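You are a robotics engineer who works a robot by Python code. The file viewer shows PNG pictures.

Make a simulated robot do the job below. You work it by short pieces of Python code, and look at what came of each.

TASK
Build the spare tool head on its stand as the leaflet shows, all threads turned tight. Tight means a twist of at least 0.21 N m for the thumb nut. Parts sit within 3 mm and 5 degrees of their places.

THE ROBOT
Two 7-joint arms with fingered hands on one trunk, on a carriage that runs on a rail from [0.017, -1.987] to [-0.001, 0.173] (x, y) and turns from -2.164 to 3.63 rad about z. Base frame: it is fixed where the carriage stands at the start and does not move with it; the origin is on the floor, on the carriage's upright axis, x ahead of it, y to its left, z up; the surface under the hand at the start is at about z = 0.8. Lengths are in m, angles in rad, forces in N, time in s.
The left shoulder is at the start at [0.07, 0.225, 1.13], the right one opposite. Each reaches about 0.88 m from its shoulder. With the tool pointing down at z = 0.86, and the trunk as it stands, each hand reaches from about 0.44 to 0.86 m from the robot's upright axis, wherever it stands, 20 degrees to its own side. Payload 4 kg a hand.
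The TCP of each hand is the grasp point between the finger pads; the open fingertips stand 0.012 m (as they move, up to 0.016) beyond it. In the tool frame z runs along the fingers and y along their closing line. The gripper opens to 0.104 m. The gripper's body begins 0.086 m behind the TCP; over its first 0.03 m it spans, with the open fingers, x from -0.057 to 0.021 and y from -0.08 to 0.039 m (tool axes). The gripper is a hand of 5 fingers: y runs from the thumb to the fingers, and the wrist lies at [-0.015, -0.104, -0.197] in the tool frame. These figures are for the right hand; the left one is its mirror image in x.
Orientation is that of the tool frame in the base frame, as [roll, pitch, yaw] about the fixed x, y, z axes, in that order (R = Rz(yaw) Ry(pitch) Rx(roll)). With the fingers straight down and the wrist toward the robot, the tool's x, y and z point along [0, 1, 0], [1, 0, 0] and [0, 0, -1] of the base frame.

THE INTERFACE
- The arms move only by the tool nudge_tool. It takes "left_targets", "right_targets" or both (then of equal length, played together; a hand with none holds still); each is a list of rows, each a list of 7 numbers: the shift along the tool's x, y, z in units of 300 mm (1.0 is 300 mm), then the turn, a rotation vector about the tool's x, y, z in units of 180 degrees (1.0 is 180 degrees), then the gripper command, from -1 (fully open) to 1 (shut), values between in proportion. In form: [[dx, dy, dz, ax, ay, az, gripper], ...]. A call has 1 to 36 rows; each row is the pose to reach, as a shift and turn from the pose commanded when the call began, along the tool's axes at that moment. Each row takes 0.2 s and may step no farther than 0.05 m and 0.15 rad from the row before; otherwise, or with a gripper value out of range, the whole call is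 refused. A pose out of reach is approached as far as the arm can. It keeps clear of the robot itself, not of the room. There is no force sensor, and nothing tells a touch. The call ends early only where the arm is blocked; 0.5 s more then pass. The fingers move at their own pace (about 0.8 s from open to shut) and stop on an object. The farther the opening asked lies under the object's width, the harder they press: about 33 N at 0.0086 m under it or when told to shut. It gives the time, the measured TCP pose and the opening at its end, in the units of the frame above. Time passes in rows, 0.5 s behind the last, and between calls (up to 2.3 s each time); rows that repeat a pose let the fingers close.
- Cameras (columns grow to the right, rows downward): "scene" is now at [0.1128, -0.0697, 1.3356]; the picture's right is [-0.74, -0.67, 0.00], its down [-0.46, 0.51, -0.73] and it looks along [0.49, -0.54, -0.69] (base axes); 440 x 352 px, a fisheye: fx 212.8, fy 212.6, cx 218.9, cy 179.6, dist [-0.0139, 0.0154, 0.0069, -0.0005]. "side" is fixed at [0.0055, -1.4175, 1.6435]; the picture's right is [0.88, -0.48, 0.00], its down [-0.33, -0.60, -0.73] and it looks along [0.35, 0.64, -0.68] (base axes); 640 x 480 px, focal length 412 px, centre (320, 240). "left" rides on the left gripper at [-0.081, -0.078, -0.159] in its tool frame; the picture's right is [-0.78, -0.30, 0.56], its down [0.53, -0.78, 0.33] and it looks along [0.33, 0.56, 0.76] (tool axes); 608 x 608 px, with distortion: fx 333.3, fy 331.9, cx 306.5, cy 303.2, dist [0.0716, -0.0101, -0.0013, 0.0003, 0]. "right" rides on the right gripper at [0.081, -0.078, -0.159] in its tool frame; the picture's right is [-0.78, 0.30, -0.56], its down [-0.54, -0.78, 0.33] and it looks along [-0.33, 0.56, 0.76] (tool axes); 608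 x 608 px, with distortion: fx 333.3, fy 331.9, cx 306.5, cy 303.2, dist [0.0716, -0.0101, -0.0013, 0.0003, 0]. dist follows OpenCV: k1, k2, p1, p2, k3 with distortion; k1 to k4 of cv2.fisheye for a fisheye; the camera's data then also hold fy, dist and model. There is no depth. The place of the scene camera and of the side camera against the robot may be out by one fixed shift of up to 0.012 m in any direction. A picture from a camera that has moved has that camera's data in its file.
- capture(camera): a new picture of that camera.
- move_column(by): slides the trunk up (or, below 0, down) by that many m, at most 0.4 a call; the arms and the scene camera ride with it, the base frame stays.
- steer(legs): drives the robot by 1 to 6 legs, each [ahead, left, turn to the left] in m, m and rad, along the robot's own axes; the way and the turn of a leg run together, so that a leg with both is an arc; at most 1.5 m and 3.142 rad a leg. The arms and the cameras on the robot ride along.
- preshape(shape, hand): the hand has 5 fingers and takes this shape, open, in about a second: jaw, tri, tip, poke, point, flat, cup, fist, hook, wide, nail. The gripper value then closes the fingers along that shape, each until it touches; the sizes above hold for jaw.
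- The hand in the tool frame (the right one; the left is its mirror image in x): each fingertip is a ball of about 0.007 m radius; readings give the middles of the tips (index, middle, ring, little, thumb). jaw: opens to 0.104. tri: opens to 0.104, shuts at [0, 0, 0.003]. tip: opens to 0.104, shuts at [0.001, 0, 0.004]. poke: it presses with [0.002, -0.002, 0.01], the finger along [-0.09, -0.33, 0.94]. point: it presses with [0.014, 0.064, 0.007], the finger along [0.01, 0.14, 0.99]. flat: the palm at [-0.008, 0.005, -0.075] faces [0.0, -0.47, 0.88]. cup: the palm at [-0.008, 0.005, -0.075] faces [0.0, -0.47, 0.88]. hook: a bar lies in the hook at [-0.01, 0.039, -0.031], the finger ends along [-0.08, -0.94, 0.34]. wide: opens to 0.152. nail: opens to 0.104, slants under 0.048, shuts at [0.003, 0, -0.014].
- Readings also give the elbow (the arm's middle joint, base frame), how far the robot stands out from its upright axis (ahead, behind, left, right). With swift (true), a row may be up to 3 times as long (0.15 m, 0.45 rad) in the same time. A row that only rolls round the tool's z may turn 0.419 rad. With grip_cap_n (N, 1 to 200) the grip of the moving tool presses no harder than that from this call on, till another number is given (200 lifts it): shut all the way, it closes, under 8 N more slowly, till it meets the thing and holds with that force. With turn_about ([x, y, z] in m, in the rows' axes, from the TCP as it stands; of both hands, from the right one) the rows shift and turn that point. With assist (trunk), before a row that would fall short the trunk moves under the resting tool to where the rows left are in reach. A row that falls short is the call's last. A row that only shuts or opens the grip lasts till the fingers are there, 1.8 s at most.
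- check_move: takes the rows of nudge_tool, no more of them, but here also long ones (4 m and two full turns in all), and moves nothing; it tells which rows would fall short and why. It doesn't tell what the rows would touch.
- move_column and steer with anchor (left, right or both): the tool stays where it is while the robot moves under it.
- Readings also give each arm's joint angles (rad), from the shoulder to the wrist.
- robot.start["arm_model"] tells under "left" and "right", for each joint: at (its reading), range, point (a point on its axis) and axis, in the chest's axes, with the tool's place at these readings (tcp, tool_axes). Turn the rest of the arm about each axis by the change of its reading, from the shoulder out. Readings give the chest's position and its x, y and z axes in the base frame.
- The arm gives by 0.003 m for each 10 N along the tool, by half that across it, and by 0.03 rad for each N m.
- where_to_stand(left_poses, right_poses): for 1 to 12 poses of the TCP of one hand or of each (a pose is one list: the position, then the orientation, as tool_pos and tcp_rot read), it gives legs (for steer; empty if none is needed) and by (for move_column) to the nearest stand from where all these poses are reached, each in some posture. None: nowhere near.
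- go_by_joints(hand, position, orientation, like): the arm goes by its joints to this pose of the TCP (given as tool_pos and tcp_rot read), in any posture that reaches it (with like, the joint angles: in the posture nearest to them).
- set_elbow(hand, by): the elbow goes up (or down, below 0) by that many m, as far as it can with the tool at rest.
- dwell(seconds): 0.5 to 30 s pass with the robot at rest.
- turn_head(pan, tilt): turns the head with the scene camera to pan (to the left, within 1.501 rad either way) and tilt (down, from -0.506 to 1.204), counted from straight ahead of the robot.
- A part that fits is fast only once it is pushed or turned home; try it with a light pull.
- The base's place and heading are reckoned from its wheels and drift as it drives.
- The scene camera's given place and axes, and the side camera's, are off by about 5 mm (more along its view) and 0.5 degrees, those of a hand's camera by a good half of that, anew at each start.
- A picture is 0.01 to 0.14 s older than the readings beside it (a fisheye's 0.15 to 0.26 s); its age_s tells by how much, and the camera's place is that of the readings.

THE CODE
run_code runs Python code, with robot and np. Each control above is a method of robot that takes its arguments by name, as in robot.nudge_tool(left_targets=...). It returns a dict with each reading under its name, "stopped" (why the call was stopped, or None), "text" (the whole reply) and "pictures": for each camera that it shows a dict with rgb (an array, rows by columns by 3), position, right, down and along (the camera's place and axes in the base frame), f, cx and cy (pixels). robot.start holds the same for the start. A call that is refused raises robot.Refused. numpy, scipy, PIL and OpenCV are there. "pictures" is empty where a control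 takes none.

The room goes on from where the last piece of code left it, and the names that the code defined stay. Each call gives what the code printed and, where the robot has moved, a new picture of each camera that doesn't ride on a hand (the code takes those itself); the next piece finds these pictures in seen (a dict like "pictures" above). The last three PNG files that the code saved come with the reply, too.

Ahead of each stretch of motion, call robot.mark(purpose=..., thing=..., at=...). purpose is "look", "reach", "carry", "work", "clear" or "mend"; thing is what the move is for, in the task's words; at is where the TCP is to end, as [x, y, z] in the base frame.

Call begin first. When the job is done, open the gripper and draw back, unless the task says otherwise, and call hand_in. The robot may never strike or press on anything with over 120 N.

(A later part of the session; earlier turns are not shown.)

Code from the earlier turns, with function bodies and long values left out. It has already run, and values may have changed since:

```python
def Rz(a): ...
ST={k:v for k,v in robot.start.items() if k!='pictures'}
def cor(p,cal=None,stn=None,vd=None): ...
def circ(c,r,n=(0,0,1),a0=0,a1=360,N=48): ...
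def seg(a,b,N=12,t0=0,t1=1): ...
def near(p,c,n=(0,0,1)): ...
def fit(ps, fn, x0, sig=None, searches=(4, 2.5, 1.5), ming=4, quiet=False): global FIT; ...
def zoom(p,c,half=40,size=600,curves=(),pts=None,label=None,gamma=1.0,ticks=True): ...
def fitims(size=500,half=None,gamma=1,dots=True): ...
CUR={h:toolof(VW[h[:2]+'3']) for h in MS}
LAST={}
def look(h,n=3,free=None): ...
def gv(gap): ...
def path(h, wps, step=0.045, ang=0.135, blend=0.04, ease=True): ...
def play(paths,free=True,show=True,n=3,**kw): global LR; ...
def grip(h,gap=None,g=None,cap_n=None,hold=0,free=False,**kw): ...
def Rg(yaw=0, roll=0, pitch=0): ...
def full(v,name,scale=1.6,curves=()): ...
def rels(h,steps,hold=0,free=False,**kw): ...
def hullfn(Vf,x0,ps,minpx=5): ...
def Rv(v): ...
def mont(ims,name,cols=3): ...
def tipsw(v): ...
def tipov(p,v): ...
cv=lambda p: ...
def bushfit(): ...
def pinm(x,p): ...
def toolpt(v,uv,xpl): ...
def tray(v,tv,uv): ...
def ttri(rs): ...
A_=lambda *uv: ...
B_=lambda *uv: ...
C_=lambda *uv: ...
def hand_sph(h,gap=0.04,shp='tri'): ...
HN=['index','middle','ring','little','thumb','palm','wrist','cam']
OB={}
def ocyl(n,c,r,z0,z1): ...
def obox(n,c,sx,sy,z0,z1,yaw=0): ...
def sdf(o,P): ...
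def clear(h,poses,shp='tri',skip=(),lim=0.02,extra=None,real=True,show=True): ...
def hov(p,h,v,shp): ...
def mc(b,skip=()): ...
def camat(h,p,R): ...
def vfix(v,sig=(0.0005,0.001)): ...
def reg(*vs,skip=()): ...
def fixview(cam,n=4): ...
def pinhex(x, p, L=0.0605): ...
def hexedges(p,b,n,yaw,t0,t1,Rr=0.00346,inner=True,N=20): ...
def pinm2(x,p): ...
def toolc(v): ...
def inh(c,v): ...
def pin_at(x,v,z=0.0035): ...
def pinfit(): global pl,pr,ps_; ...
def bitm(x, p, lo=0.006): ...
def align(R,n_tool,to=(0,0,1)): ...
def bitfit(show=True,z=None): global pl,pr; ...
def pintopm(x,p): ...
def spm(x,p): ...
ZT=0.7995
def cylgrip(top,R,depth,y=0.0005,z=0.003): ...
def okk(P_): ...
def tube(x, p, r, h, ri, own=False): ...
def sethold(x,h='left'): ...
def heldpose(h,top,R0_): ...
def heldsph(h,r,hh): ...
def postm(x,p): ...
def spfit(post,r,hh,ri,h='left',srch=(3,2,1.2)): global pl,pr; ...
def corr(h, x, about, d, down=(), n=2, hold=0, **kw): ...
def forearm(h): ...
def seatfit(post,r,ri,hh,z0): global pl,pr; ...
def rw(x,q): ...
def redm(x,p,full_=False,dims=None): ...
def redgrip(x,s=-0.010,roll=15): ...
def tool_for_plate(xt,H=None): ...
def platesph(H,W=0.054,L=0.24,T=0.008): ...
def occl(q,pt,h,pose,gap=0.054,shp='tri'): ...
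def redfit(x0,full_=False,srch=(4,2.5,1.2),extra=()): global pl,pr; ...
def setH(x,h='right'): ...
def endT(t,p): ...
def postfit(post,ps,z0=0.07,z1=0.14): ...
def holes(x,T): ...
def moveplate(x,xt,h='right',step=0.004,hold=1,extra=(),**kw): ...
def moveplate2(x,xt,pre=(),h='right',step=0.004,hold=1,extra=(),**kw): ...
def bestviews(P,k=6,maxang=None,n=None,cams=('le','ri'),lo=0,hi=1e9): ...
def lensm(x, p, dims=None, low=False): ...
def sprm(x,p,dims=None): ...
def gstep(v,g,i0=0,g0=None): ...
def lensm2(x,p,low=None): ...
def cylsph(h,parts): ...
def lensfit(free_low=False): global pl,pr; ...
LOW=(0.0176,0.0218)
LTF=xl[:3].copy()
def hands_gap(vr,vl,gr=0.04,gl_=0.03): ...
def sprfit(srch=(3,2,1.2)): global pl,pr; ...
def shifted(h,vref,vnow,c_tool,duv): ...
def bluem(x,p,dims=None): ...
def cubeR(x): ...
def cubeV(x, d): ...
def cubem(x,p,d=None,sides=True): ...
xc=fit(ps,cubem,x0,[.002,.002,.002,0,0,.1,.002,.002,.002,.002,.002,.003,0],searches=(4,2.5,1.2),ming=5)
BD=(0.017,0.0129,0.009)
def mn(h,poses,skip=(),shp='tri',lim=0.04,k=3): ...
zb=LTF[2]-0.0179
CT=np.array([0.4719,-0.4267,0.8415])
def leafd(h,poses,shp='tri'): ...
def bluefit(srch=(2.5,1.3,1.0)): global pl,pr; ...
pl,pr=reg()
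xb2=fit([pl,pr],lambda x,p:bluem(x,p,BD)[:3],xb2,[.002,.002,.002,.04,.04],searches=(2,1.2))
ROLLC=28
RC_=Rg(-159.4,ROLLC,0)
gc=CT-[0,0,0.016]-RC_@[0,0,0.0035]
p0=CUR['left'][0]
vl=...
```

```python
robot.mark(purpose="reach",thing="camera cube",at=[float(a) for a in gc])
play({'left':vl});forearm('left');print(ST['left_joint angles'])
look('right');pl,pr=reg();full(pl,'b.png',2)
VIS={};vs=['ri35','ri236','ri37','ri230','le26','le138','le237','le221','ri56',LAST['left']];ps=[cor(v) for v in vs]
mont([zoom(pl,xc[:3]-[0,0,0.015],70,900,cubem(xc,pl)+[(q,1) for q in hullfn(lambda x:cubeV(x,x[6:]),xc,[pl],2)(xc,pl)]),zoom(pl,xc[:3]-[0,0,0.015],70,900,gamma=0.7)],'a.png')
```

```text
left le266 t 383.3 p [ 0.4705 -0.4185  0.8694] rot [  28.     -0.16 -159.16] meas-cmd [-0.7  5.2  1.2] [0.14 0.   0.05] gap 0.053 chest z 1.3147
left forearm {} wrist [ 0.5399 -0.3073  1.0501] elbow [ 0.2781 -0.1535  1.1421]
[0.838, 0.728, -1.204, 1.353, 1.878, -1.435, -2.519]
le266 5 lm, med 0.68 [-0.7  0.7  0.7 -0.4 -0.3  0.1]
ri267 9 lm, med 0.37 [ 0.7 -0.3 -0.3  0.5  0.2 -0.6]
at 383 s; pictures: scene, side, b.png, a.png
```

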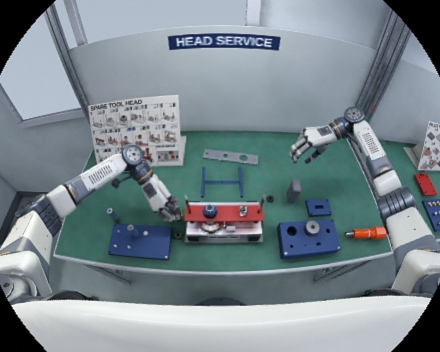

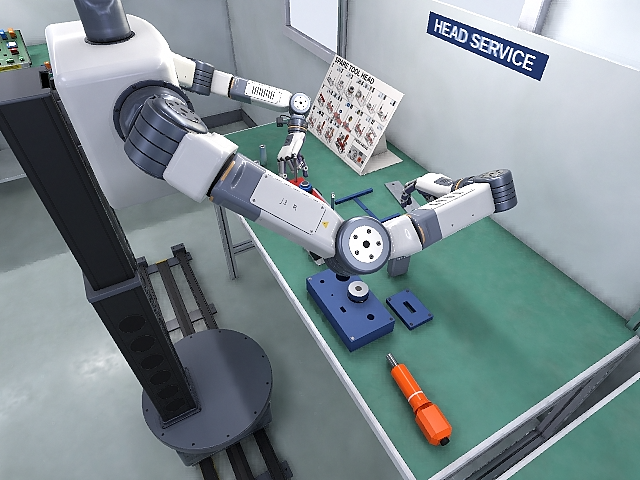

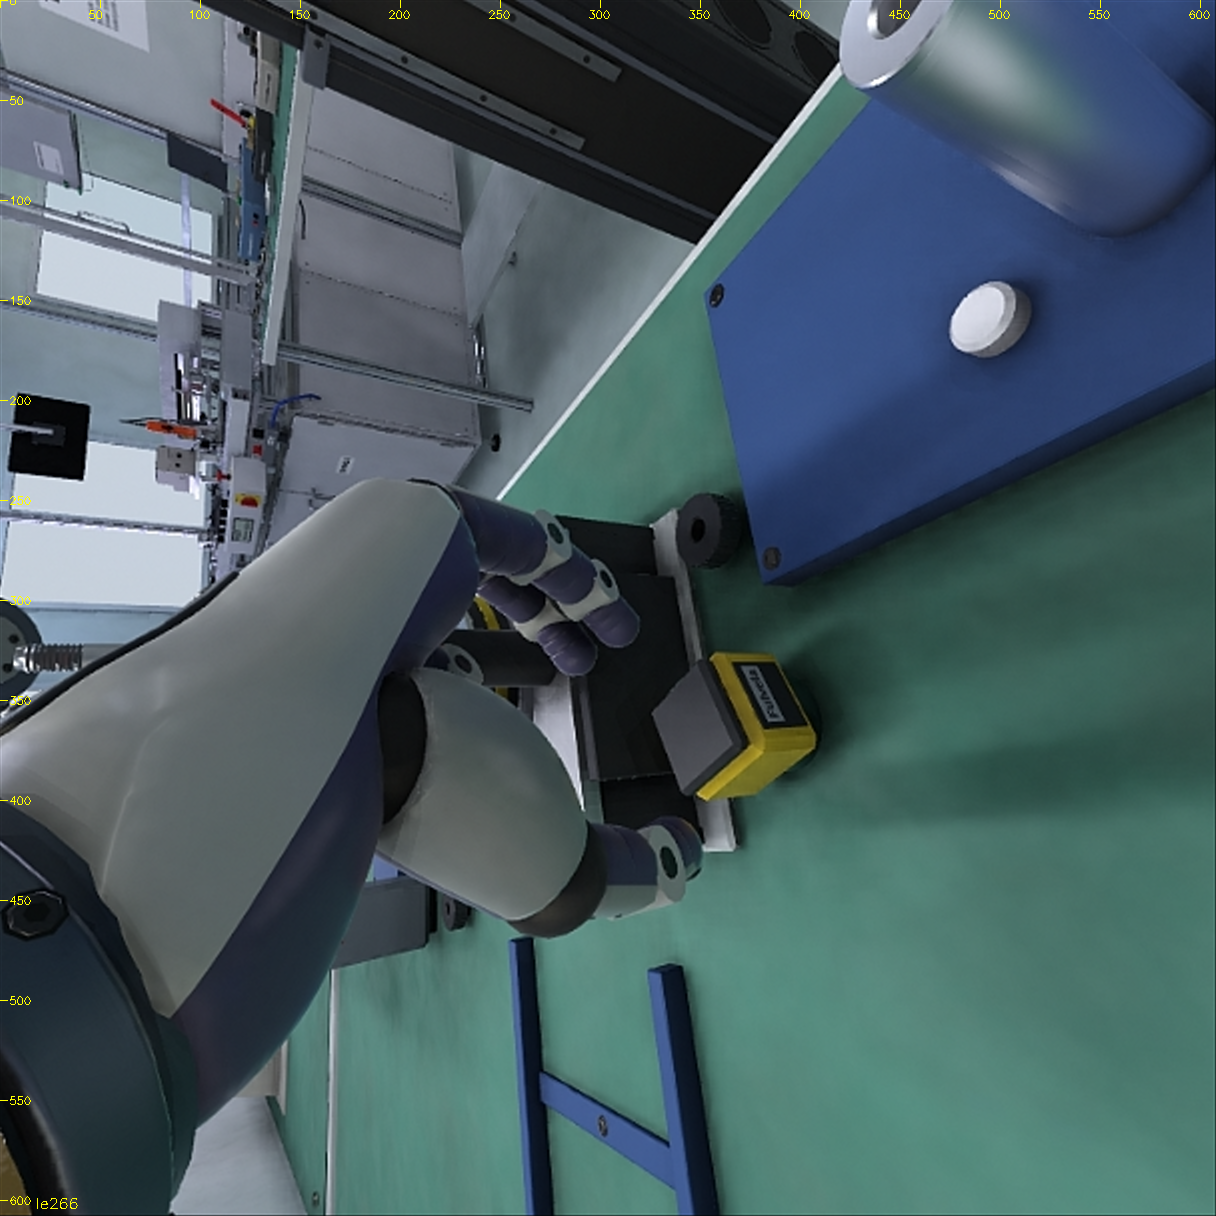

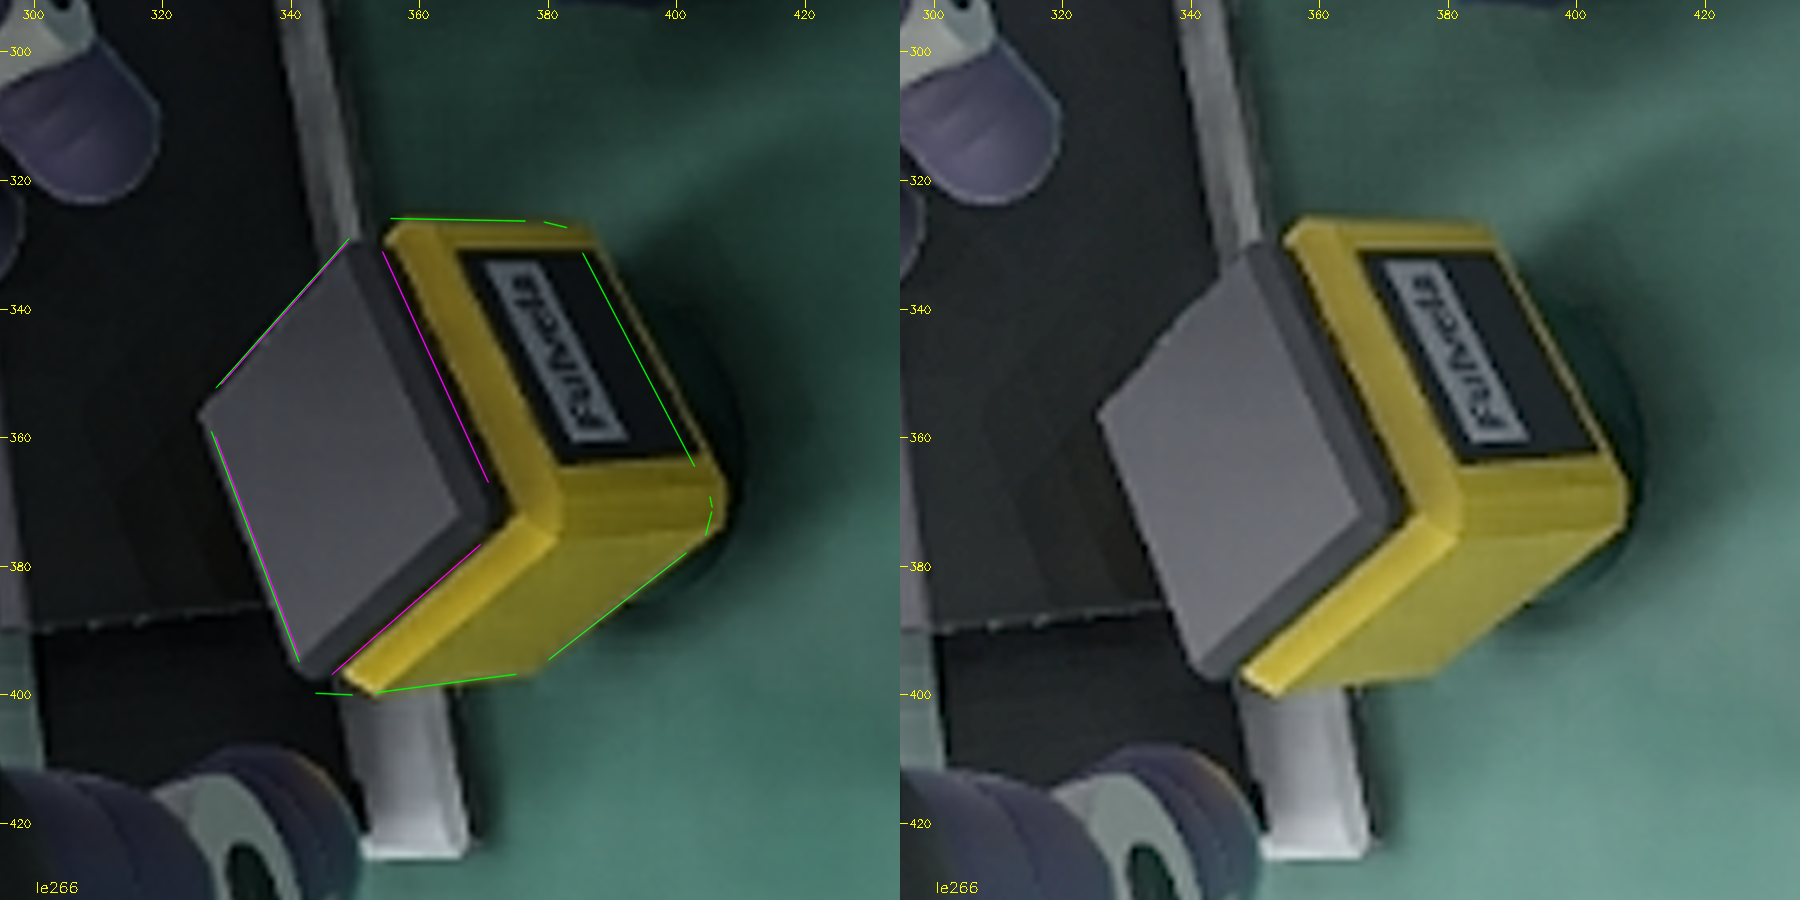

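```python
def cubeV2(x,d):
    w,l,z0,z1,wt,zc,c=d[:7];V=[];k=0.0013
    for sx in(-1,1):
        for sy in(-1,1):
            V+=[[sx*(wt/2-k),sy*(wt/2-k),zc],[sx*wt/2,sy*(wt/2-k),zc-k],[sx*(wt/2-k),sy*wt/2,zc-k]]
            V+=[[sx*(w/2-c),sy*(l/2-c),z1],[sx*(w/2-c),sy*(l/2-c),z0]]
            for z in (z1-c,z0+c): V+=[[sx*w/2,sy*(l/2-c),z],[sx*(w/2-c),sy*l/2,z]]
    return x[:3]+np.array(V)@cubeR(x).T
def cubefn(x0,ps,d0=None,collar=True):
    D=lambda x:d0 if d0 is not None else x[6:]
    hf=hullfn(lambda x:cubeV2(x,D(x)),x0,ps,6);vis={p['name']:cubeR(x0).T@(p['position']-x0[:3])/np.linalg.norm(p['position']-x0[:3]) for p in ps}
    def fn(x,p):
        d=D(x);w,l,z0,z1,wt,zc,c,lw,l0,l1,rc=d;R=cubeR(x);W=lambda q:x[:3]+np.asarray(q)@R.T;v=vis[p['name']];o=hf(x,p)
        for s in(-1,1):
            if s*v[0]>0.1: o.append(seg(W([s*wt/2,-wt/2,z1]),W([s*wt/2,wt/2,z1]),10,0.12,0.88))
            if s*v[1]>0.1: o.append(seg(W([-wt/2,s*wt/2,z1]),W([wt/2,s*wt/2,z1]),10,0.12,0.88))
        if v[0]<-0.3:
            xx=-w/2-0.0003;o+=[seg(W([xx,-lw/2,l1]),W([xx,lw/2,l1]),10,0.1,0.9)]+[seg(W([xx,s*lw/2,l0]),W([xx,s*lw/2,l1]),8,0.15,0.85) for s in(-1,1)]
        if collar and v[2]<0.72: a=near(p,x[:3],R[:,2]);o.append(circ(x[:3],rc,R[:,2],a0=a-45,a1=a+45,N=12))
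        return o
    return fn
x0=np.array([0.4719,-0.4267,ZT,0,0,np.radians(-69.4),0.038,0.038,0.008,0.0385,0.033,0.0415,0.003,0.027,0.0125,0.031,0.0165])
xc=fit(ps,cubefn(x0,ps),x0,[.002,.002,0,0,0,.05]+[.002]*6+[.0005]+[.002]*4,searches=(3,2,1.2),ming=5);print(np.degrees(xc[5]))
xc=fit(ps,cubefn(xc,ps),xc,[.002,.002,0,0,0,.05]+[.002]*6+[.0005]+[.002]*4,searches=(1.5,1.0),ming=5);print(np.degrees(xc[5]))
mont(fitims(480),'a.png',4)
```

```text
fit [ 0.4723 -0.4274  0.7995  0.      0.     -1.2081  0.0382  0.0363  0.0084  0.0371  0.0319  0.0416  0.0034  0.0241  0.0125  0.0313  0.017 ] sd [0.04 0.04 0.   0.   0.   2.92 0.1  0.17 0.2  0.26 0.28 0.23 0.22 0.2  2.   0.2  0.24] inl 797/1024 med 0.21
-69.21651177987562
fit [ 0.4723 -0.4275  0.7995  0.      0.     -1.2082  0.0382  0.0363  0.0084  0.0372  0.0317  0.0417  0.0034  0.024   0.0125  0.0313  0.0169] sd [0.04 0.04 0.   0.   0.   3.12 0.11 0.17 0.22 0.28 0.27 0.23 0.23 0.21 2.   0.2  0.26] inl 809/1017 med 0.19
-69.22653398561458
at 383 s; pictures: a.png
```

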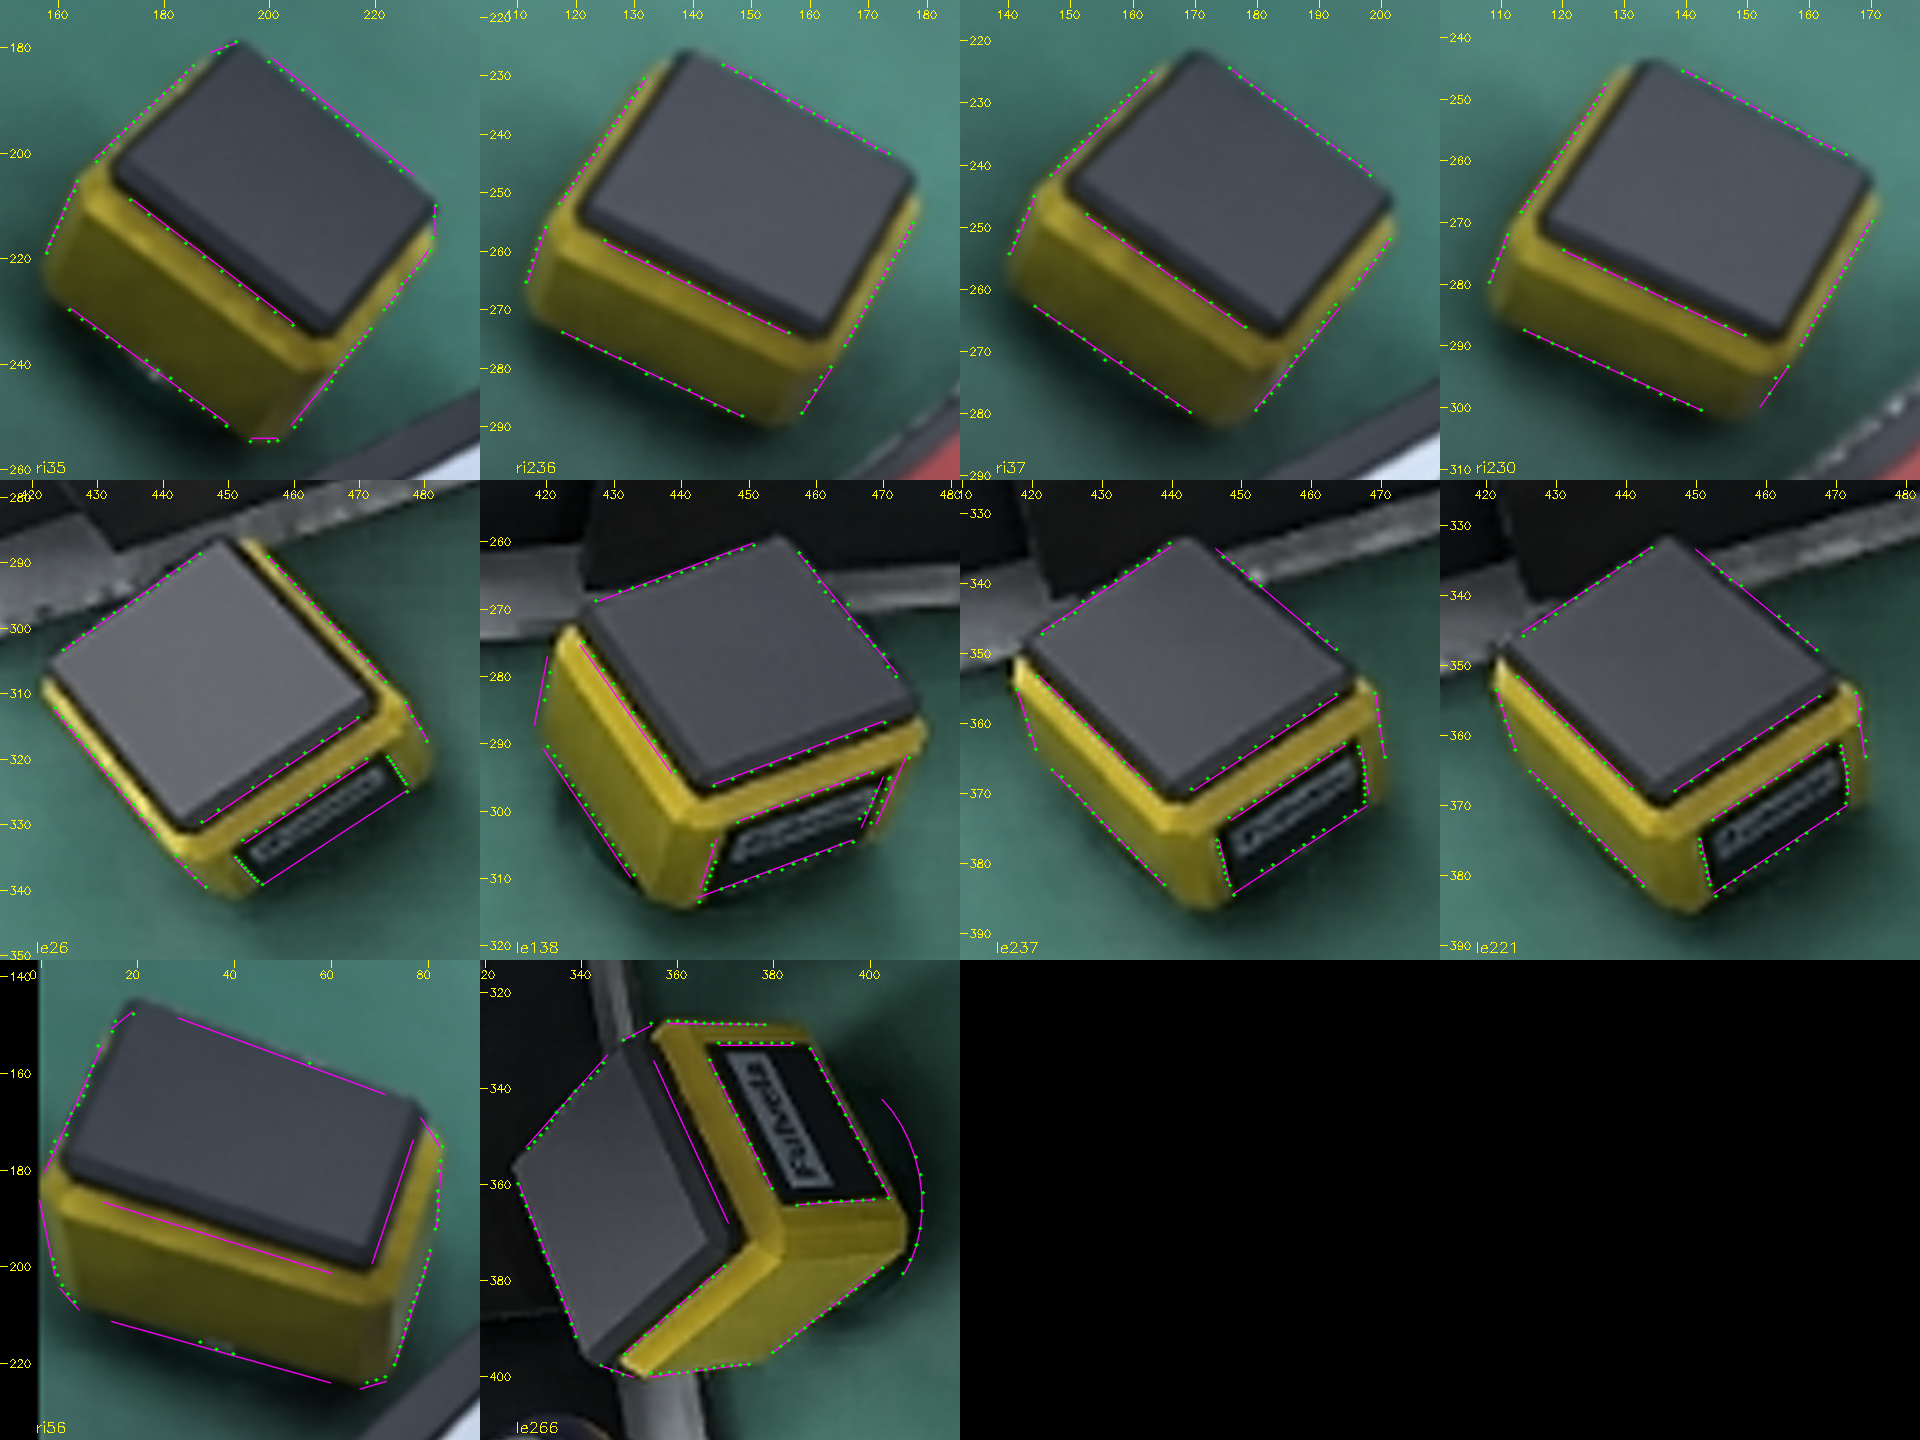

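```python
CD=xc[6:].copy();xcu=xc[:6].copy()
RC_=Rg(-159.2,ROLLC,0);gc=np.r_[xcu[:2],ZT+0.0235]-RC_@[0,0,0.0035]
off=toolc(LAST['left'])[0]-CUR['left'][0];print(off*1000)
vl=path('left',[(gc-off+[0,0.001,0.025],RC_,None,0.012),(gc-off,RC_,None,0.01)],blend=0.005)
b=clear('left',vl,real=False,lim=0.03)
play({'left':vl})
def cubefit(x0,sig,useR=True,srch=(3,2,1.2),collar=True,half=(60,35)):
    global pl,pr
    look('right');pl,pr=reg();ps=[pl,pr] if useR else [pl]
    x=fit(ps,cubefn(x0,ps,CD,collar),x0,sig,searches=srch,ming=5);ims=[zoom(p,x[:3]+[0,0,0.015],hf,800,FIT['fn'](x,p),e[0][e[2]],gamma=0.8) for p,hf,e in zip(ps,half,FIT['E'])];mont(ims,'a.png',2)
    tc,Rc=toolc(LAST['left']);H=(Rc.T@(x[:3]-tc),Rc.T@cubeR(x));print('angles',np.degrees(x[3:6]),'centre in hand',(H[0]+H[1]@[0,0,0.0235])*1000);return x,H
xcu,HC=cubefit(xcu,[.002,.002,0,0,0,.02],False)
```

```text
[ 0.5052 -1.1733  0.2937]
left clear: {'cube': (np.float64(7.2), 'index', 2), 'table': (np.float64(11.6), 'index', 5), 'peg': (np.float64(13.0), 'index', 5), 'red': (np.float64(13.4), 'little', 2), 'supL': (np.float64(13.8), 'middle', 5), 'foot': (np.float64(18.7), 'middle', 5), 'nutL': (np.float64(18.8), 'index', 5), 'blkL': (np.float64(22.4), 'little', 5), 'base': (np.float64(22.6), 'middle', 2), 'postL': (np.float64(29.2), 'little', 5)}
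left le268 t 384.9 p [ 0.4711 -0.426   0.8279] rot [  28.18    0.18 -159.32] meas-cmd [-0.7  4.   3.3] [ 0.04 -0.23 -0.06] gap 0.053 chest z 1.3172
le268 4 lm, med 0.45 [ 0.2 -0.   0.6  0.2  0.4  0. ]
ri269 9 lm, med 0.42 [ 0.6 -0.2 -0.2  0.7  0.1 -0.5]
fit [ 0.4725 -0.4277  0.7995  0.      0.     -1.2149] sd [0.07 0.14 0.   0.   0.   5.48] inl 106/156 med 0.23
angles [  0.       0.     -69.6087] centre in hand [-0.364  -0.9757  4.7167]
at 385 s; pictures: scene, side, a.png
```

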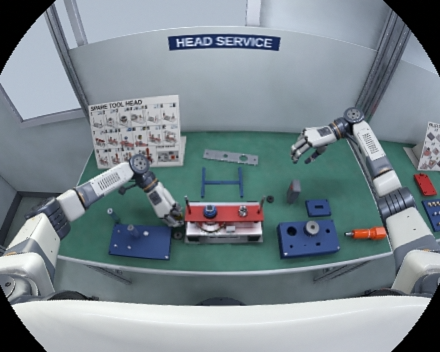

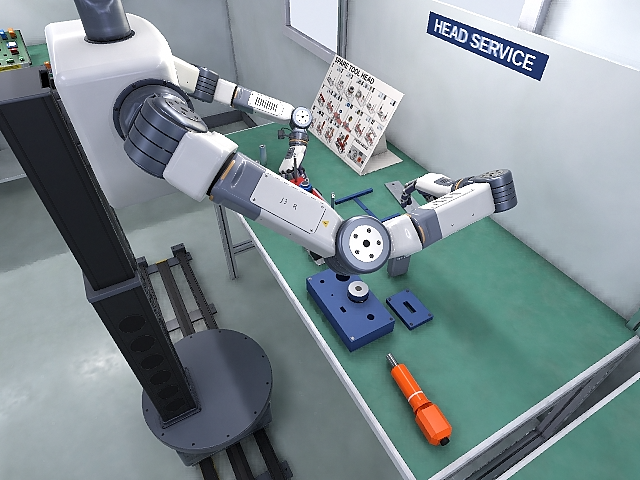

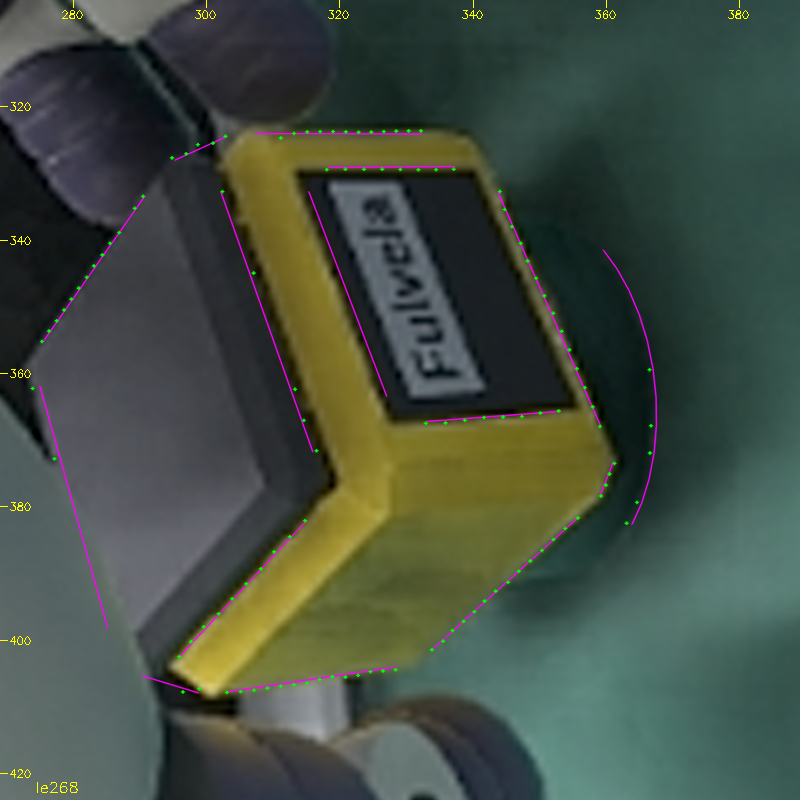

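```python
grip('left',g=1.0,cap_n=15)
xcu,HC=cubefit(xcu,[.002,.002,0.0003,0.02,0.02,.03],False)
if 0.022<ST['left_finger_gap']<0.038:
    robot.mark(purpose="carry",thing="camera cube",at=[0.432,-0.553,0.968])
    rels('left',[((0,0,0.005),1),((0,0.002,0.03),3)],free=True)
    tc,Rc=toolc(LAST['left'])
    def cubex(H,v=None):
        tc,Rc=toolc(v or LAST['left']);R=Rc@H[1];n=R[:,2];w=np.cross([0,0,1],n);Q=Rv(w).T@R;return np.r_[tc+Rc@H[0],w[0],w[1],np.arctan2(Q[1,0],Q[0,0])]
    xcu,HC=cubefit(cubex(HC),[.002,.002,0.002,0.03,0.03,.03],False)
```

```text
left le270 t 386.2 p [ 0.4712 -0.4258  0.8281] rot [  28.17    0.18 -159.29] meas-cmd [-0.6  4.1  3.5] [ 0.04 -0.23 -0.03] gap 0.0317 chest z 1.3172
 tips [[-0.0091, 0.0232, 0.0042], [0.0078, 0.0223, 0.0038], [0.0258, -0.0077, -0.0567], [0.0364, -0.0076, -0.0634], [0.0001, -0.024, 0.0029]]
le270 4 lm, med 0.49 [ 0.2 -0.   0.6  0.2  0.4 -0.1]
ri271 9 lm, med 0.38 [ 0.6 -0.3 -0.4  0.6  0.2 -0.8]
fit [ 0.4729 -0.4267  0.7997  0.0171  0.0022 -1.203 ] sd [ 0.23  0.43  0.24 10.34  7.12  7.46] inl 87/156 med 0.20
angles [  0.9775   0.1264 -68.9295] centre in hand [-0.6173 -1.3819  4.5765]
left le272 t 387.5 p [ 0.4728 -0.4223  0.8608] rot [  28.09    0.23 -159.16] meas-cmd [0.9 5.6 1.2] [ 0.14 -0.24  0.09] gap 0.031 chest z 1.3172
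le272 6 lm, med 1.00 [-0.9  0.3  1.   0.1 -0.2 -0.2]
ri273 9 lm, med 0.37 [ 0.6 -0.3 -0.3  0.6  0.1 -0.7]
fit [ 0.4745 -0.4247  0.8336 -0.0155 -0.0051 -1.2047] sd [ 0.21  0.57  0.35 14.65  7.97  6.46] inl 94/156 med 0.22
angles [ -0.8892  -0.2917 -69.0236] centre in hand [-0.7579 -1.3671  4.0727]
at 388 s; pictures: scene, side, a.png
```

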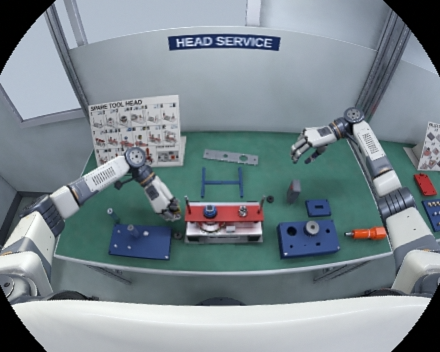

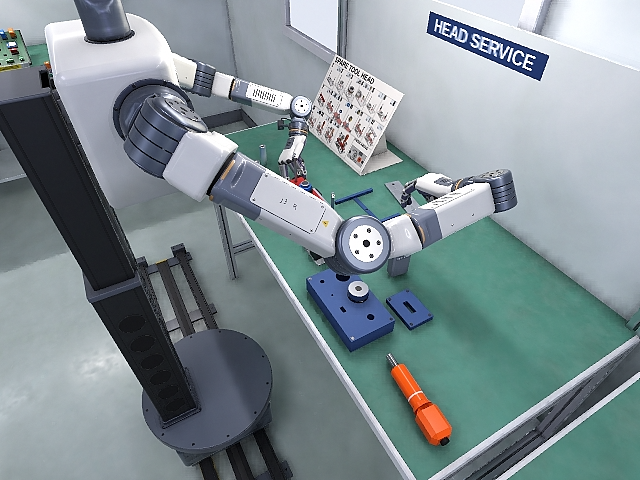

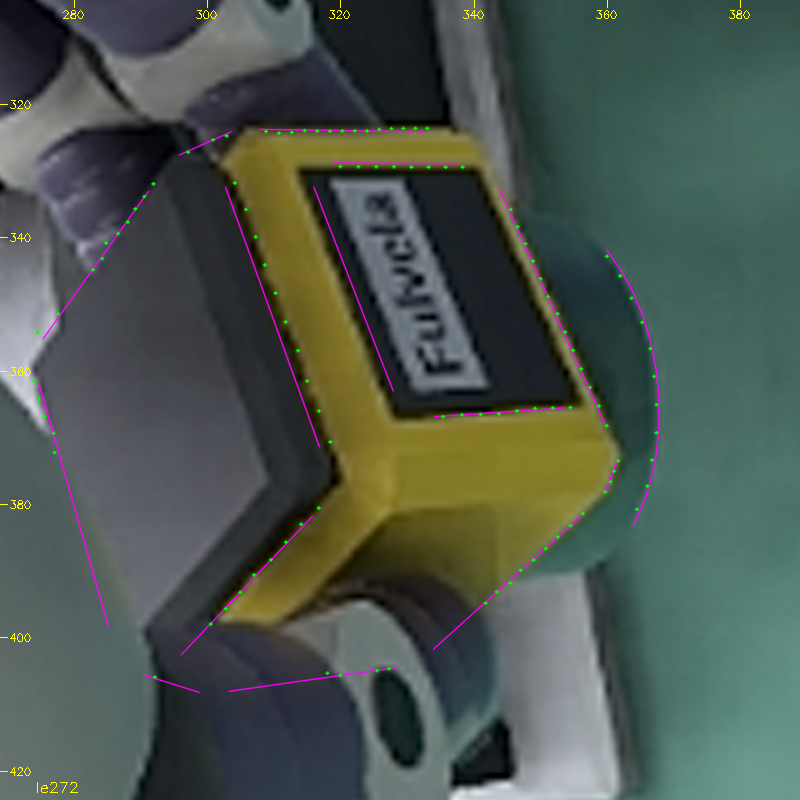

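```python
print(HN)
tc,Rc=toolc('le268');x_=np.array([0.4725,-0.4277,0.7995,0,0,-1.21]);HC=(Rc.T@(x_[:3]-tc)+[-0.0002,-0.0003,0],Rc.T@cubeR(x_))
OB.pop('cube',None);LTF[:2]=[0.4323,-0.5530]
for k in('lens','stub','blue'): OB[k]=(OB[k][0],LTF[:2].copy(),*OB[k][2:])
def cubesph(H):
    V=cubeV2(np.zeros(6),CD);V=np.r_[V,[[0.015*np.cos(a),0.015*np.sin(a),0.002] for a in np.linspace(0,6.28,12)]];return np.c_[H[0]+V@H[1].T,np.full(len(V),0.002)]
def tool_for(x,H): R=cubeR(x)@H[1].T;return x[:3]-R@H[0],R
XCF=np.r_[LTF[:2],0.9413,0,0,np.radians(0.4)]
pH,RH=tool_for(XCF+[0,0,0.0135,0,0,0],HC);print(pH)
p0,R0c=CUR['left']
vl=path('left',[(p0+[0.012,0.008,0.09],None,None),(np.array([0.515,-0.47,1.05]),Rz(-35)@RH,None),(pH+[0.02,-0.01,0.075],RH,None),(pH+[0,-0.002,0.025],RH,None,0.03),(pH,RH,None,0.015)],blend=0.04,step=0.04)
b=clear('left',[(p,R,gv(0.033)) for p,R,g in vl],real=False,extra=cubesph(HC),lim=0.03);print(len(vl));okk({'left':vl})
q=cor(LAST['right']);print(occl(q,LTF+[0,0,0.02],'left',(pH,RH),0.033))
```

```text
['index', 'middle', 'ring', 'little', 'thumb', 'palm', 'wrist', 'cam']
[ 0.4307 -0.5543  0.9827]
left clear: {'stub': (np.float64(5.7), 'held', 15), 'blue': (np.float64(14.1), 'held', 15), 'postL': (np.float64(17.0), 'thumb', 15), 'supL': (np.float64(20.6), 'held', 0), 'lens': (np.float64(23.1), 'held', 15), 'red': (np.float64(24.6), 'little', 0), 'base': (np.float64(27.9), 'held', 0)}
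16
every row is in reach
-1
at 388 s; pictures: scene, side
```

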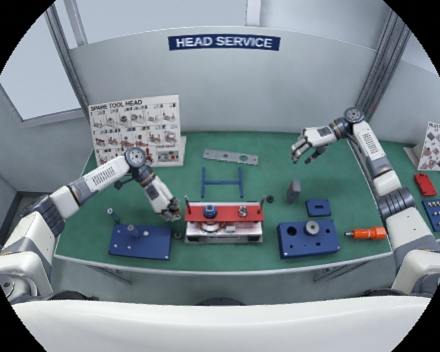

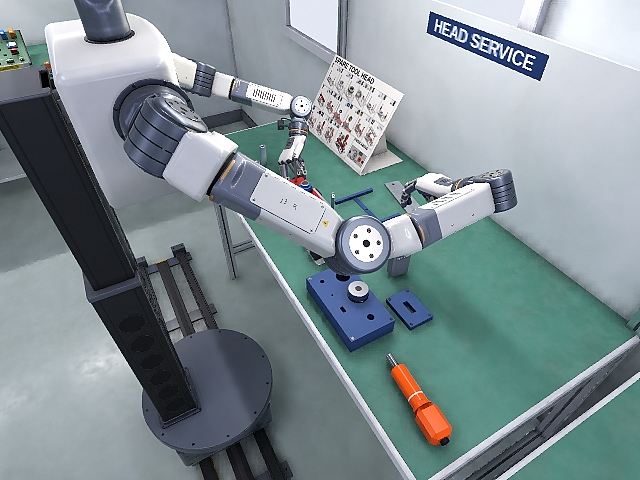

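```python
pH=pH+[0,0.001,0.002]
vl=path('left',[(p0+[0.012,0.008,0.09],None,None),(np.array([0.515,-0.47,1.05]),Rz(-35)@RH,None),(pH+[0.02,-0.01,0.075],RH,None),(pH+[0,-0.002,0.025],RH,None,0.03),(pH,RH,None,0.015)],blend=0.04,step=0.04)
play({'left':vl});forearm('left')
look('right');pl,pr=reg();x0=cubex(HC);print((x0[:3]-LTF)*1000,np.degrees(x0[3:]))
fn=cubefn(x0,[pl,pr],CD)
def lensc(y,p): return [circ(np.r_[y[:2],0.9413],0.017,a0=near(p,LTF,np.array([0,0,1.]))-100,a1=near(p,LTF,np.array([0,0,1.]))+100,N=24)]+lensm2(np.r_[y[:2],LTF[2],0,0],p,LOW)[2:4]
mont([zoom(p,x0[:3]+[0,0,0.003],hf,900,fn(x0,p)+[(q,1) for q in lensc(LTF,p)],gamma=0.8) for p,hf in ((pl,70),(pr,42))]+[zoom(p,x0[:3]+[0,0,0.003],hf,900,gamma=0.7) for p,hf in ((pl,70),(pr,42))],'a.png',2)
```

```text
left le274 t 391.1 p [ 0.4287 -0.5565  0.9849] rot [ 27.89   0.28 -89.77] meas-cmd [-1.1  2.4  1.4] [ 0.23  0.02 -0.09] gap 0.031 chest z 1.3143
left forearm {} wrist [ 0.3493 -0.4537  1.1666] elbow [ 0.2714 -0.1444  1.145 ]
le274 14 lm, med 0.38 [-0.5 -0.5  0.6 -0.6  0.4  0.4]
ri275 8 lm, med 0.43 [ 0.6 -0.1 -0.2  0.6  0.1 -0.5]
[-1.783  -2.8882  7.58  ] [0.1392 0.257  0.2427]
at 391 s; pictures: scene, side, a.png
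```

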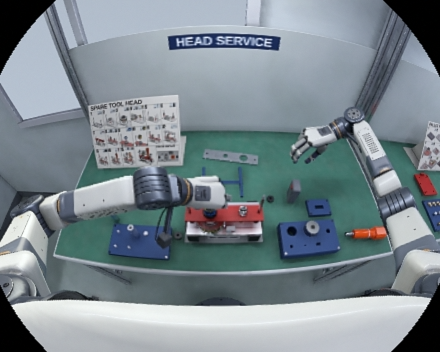

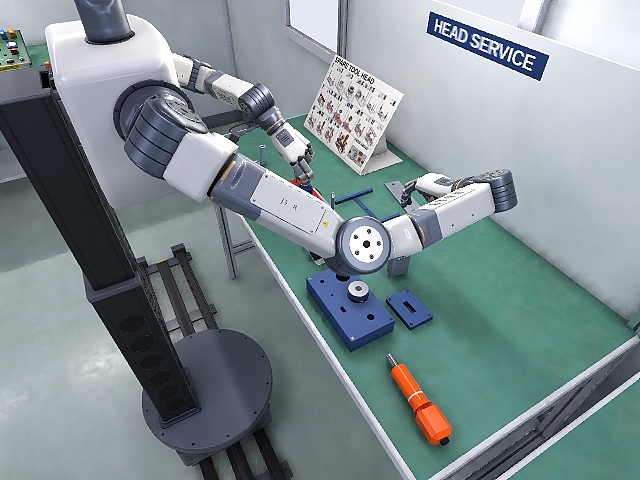

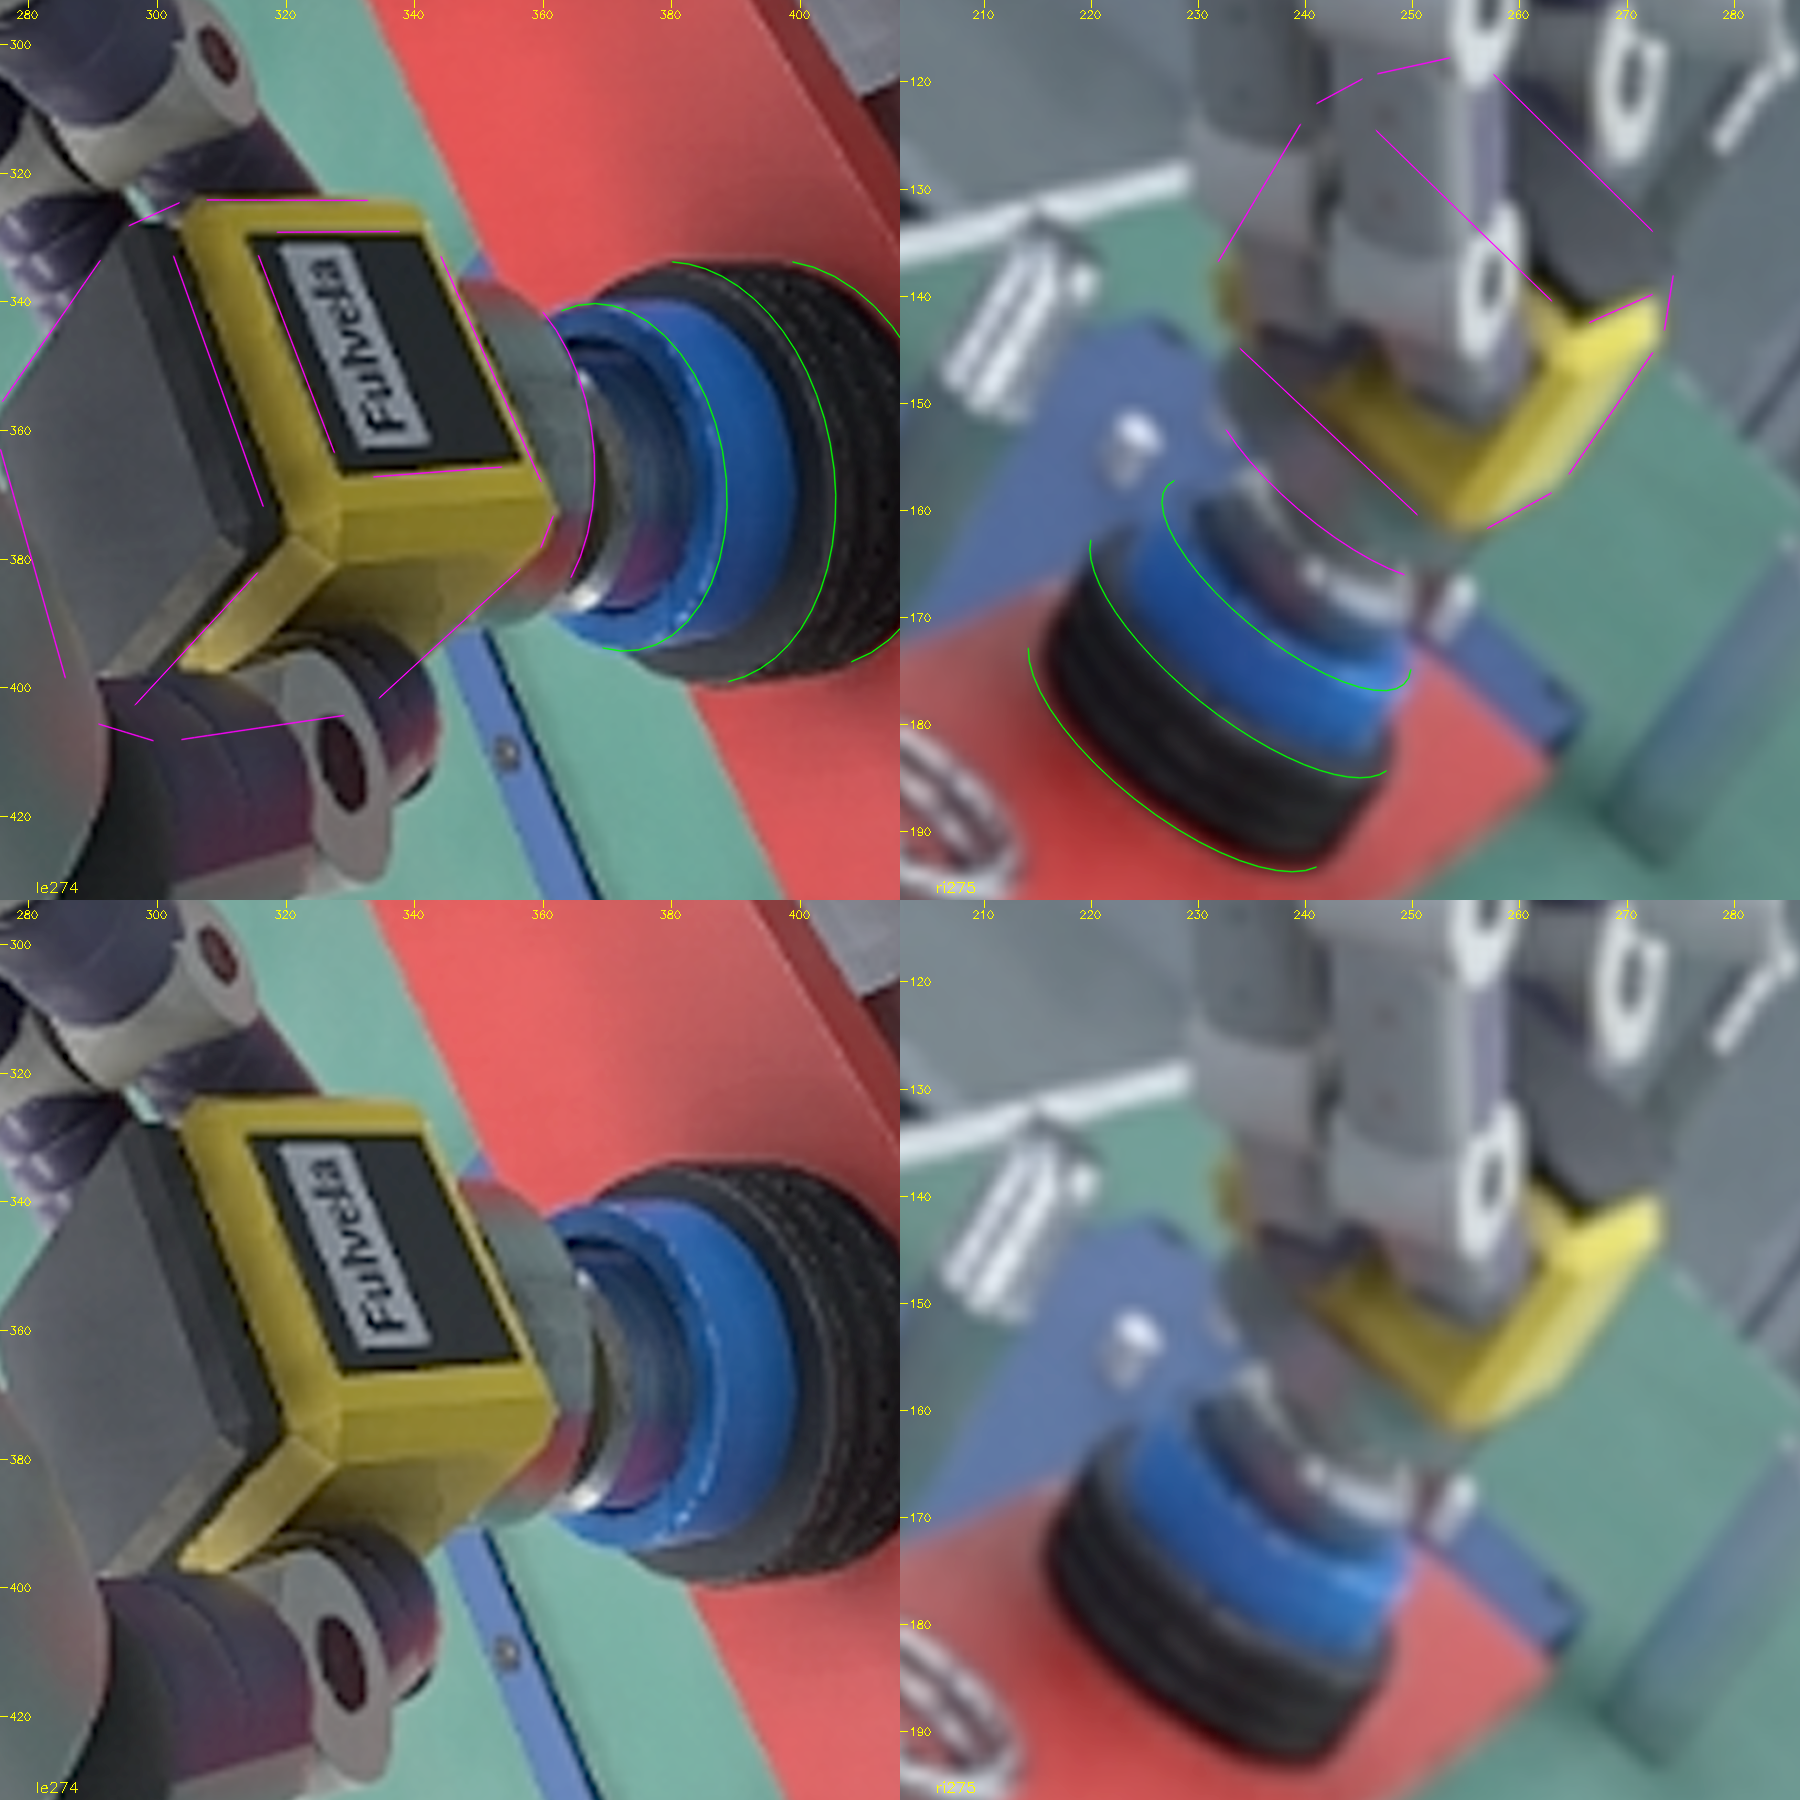

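```python
yl=fit([pl,pr],lensc,LTF[:2],[.001,.001],searches=(2,1.2),ming=3);print((yl-LTF[:2])*1000)
d=yl-x0[:2];print(d*1000)
rels('left',[((d[0]*0.9,d[1]*0.9,-0.002),2),((0,0,-0.005),2)],hold=1)
def cubeshow():
    global pl,pr
    look('right');pl,pr=reg();x0=cubex(HC);fn=cubefn(x0,[pl,pr],CD)
    yl=fit([pl,pr],lambda y,p:lensc(y,p)[1:],LTF[:2],[.001,.001],searches=(2,1.2),ming=3,quiet=True);print('lens',(yl-LTF[:2])*1000,'cube-lens',(x0[:3]-np.r_[yl,LTF[2]])*1000,np.degrees(x0[3:]))
    mont([zoom(p,x0[:3]+[0,0,0.006],hf,900,fn(x0,p)+[(q,1) for q in lensc(yl,p)],gamma=0.8) for p,hf in ((pl,60),(pr,36))]+[zoom(p,x0[:3]+[0,0,0.006],hf,900,gamma=0.7) for p,hf in ((pl,60),(pr,36))],'a.png',2);return x0,yl
x0,yl=cubeshow()
```

```text
fit [ 0.4327 -0.5529] sd [0.12 0.11] inl 94/140 med 0.31
[0.3924 0.1019]
[2.1754 2.9901]
left le276 t 392.2 p [ 0.4316 -0.5544  0.9776] rot [ 27.91   0.37 -89.76] meas-cmd [-0.1  1.8  1.1] [ 0.31 -0.   -0.07] gap 0.031 chest z 1.3143
le276 12 lm, med 0.40 [-0.3 -0.6 -0.4  0.7 -0.7 -0.9]
ri277 8 lm, med 0.39 [ 0.6 -0.1 -0.3  0.7  0.1 -0.5]
lens [0.5428 0.4973] cube-lens [-0.2487 -1.1127  0.7347] [0.1042 0.2535 0.2325]
at 392 s; pictures: scene, side, a.png
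```

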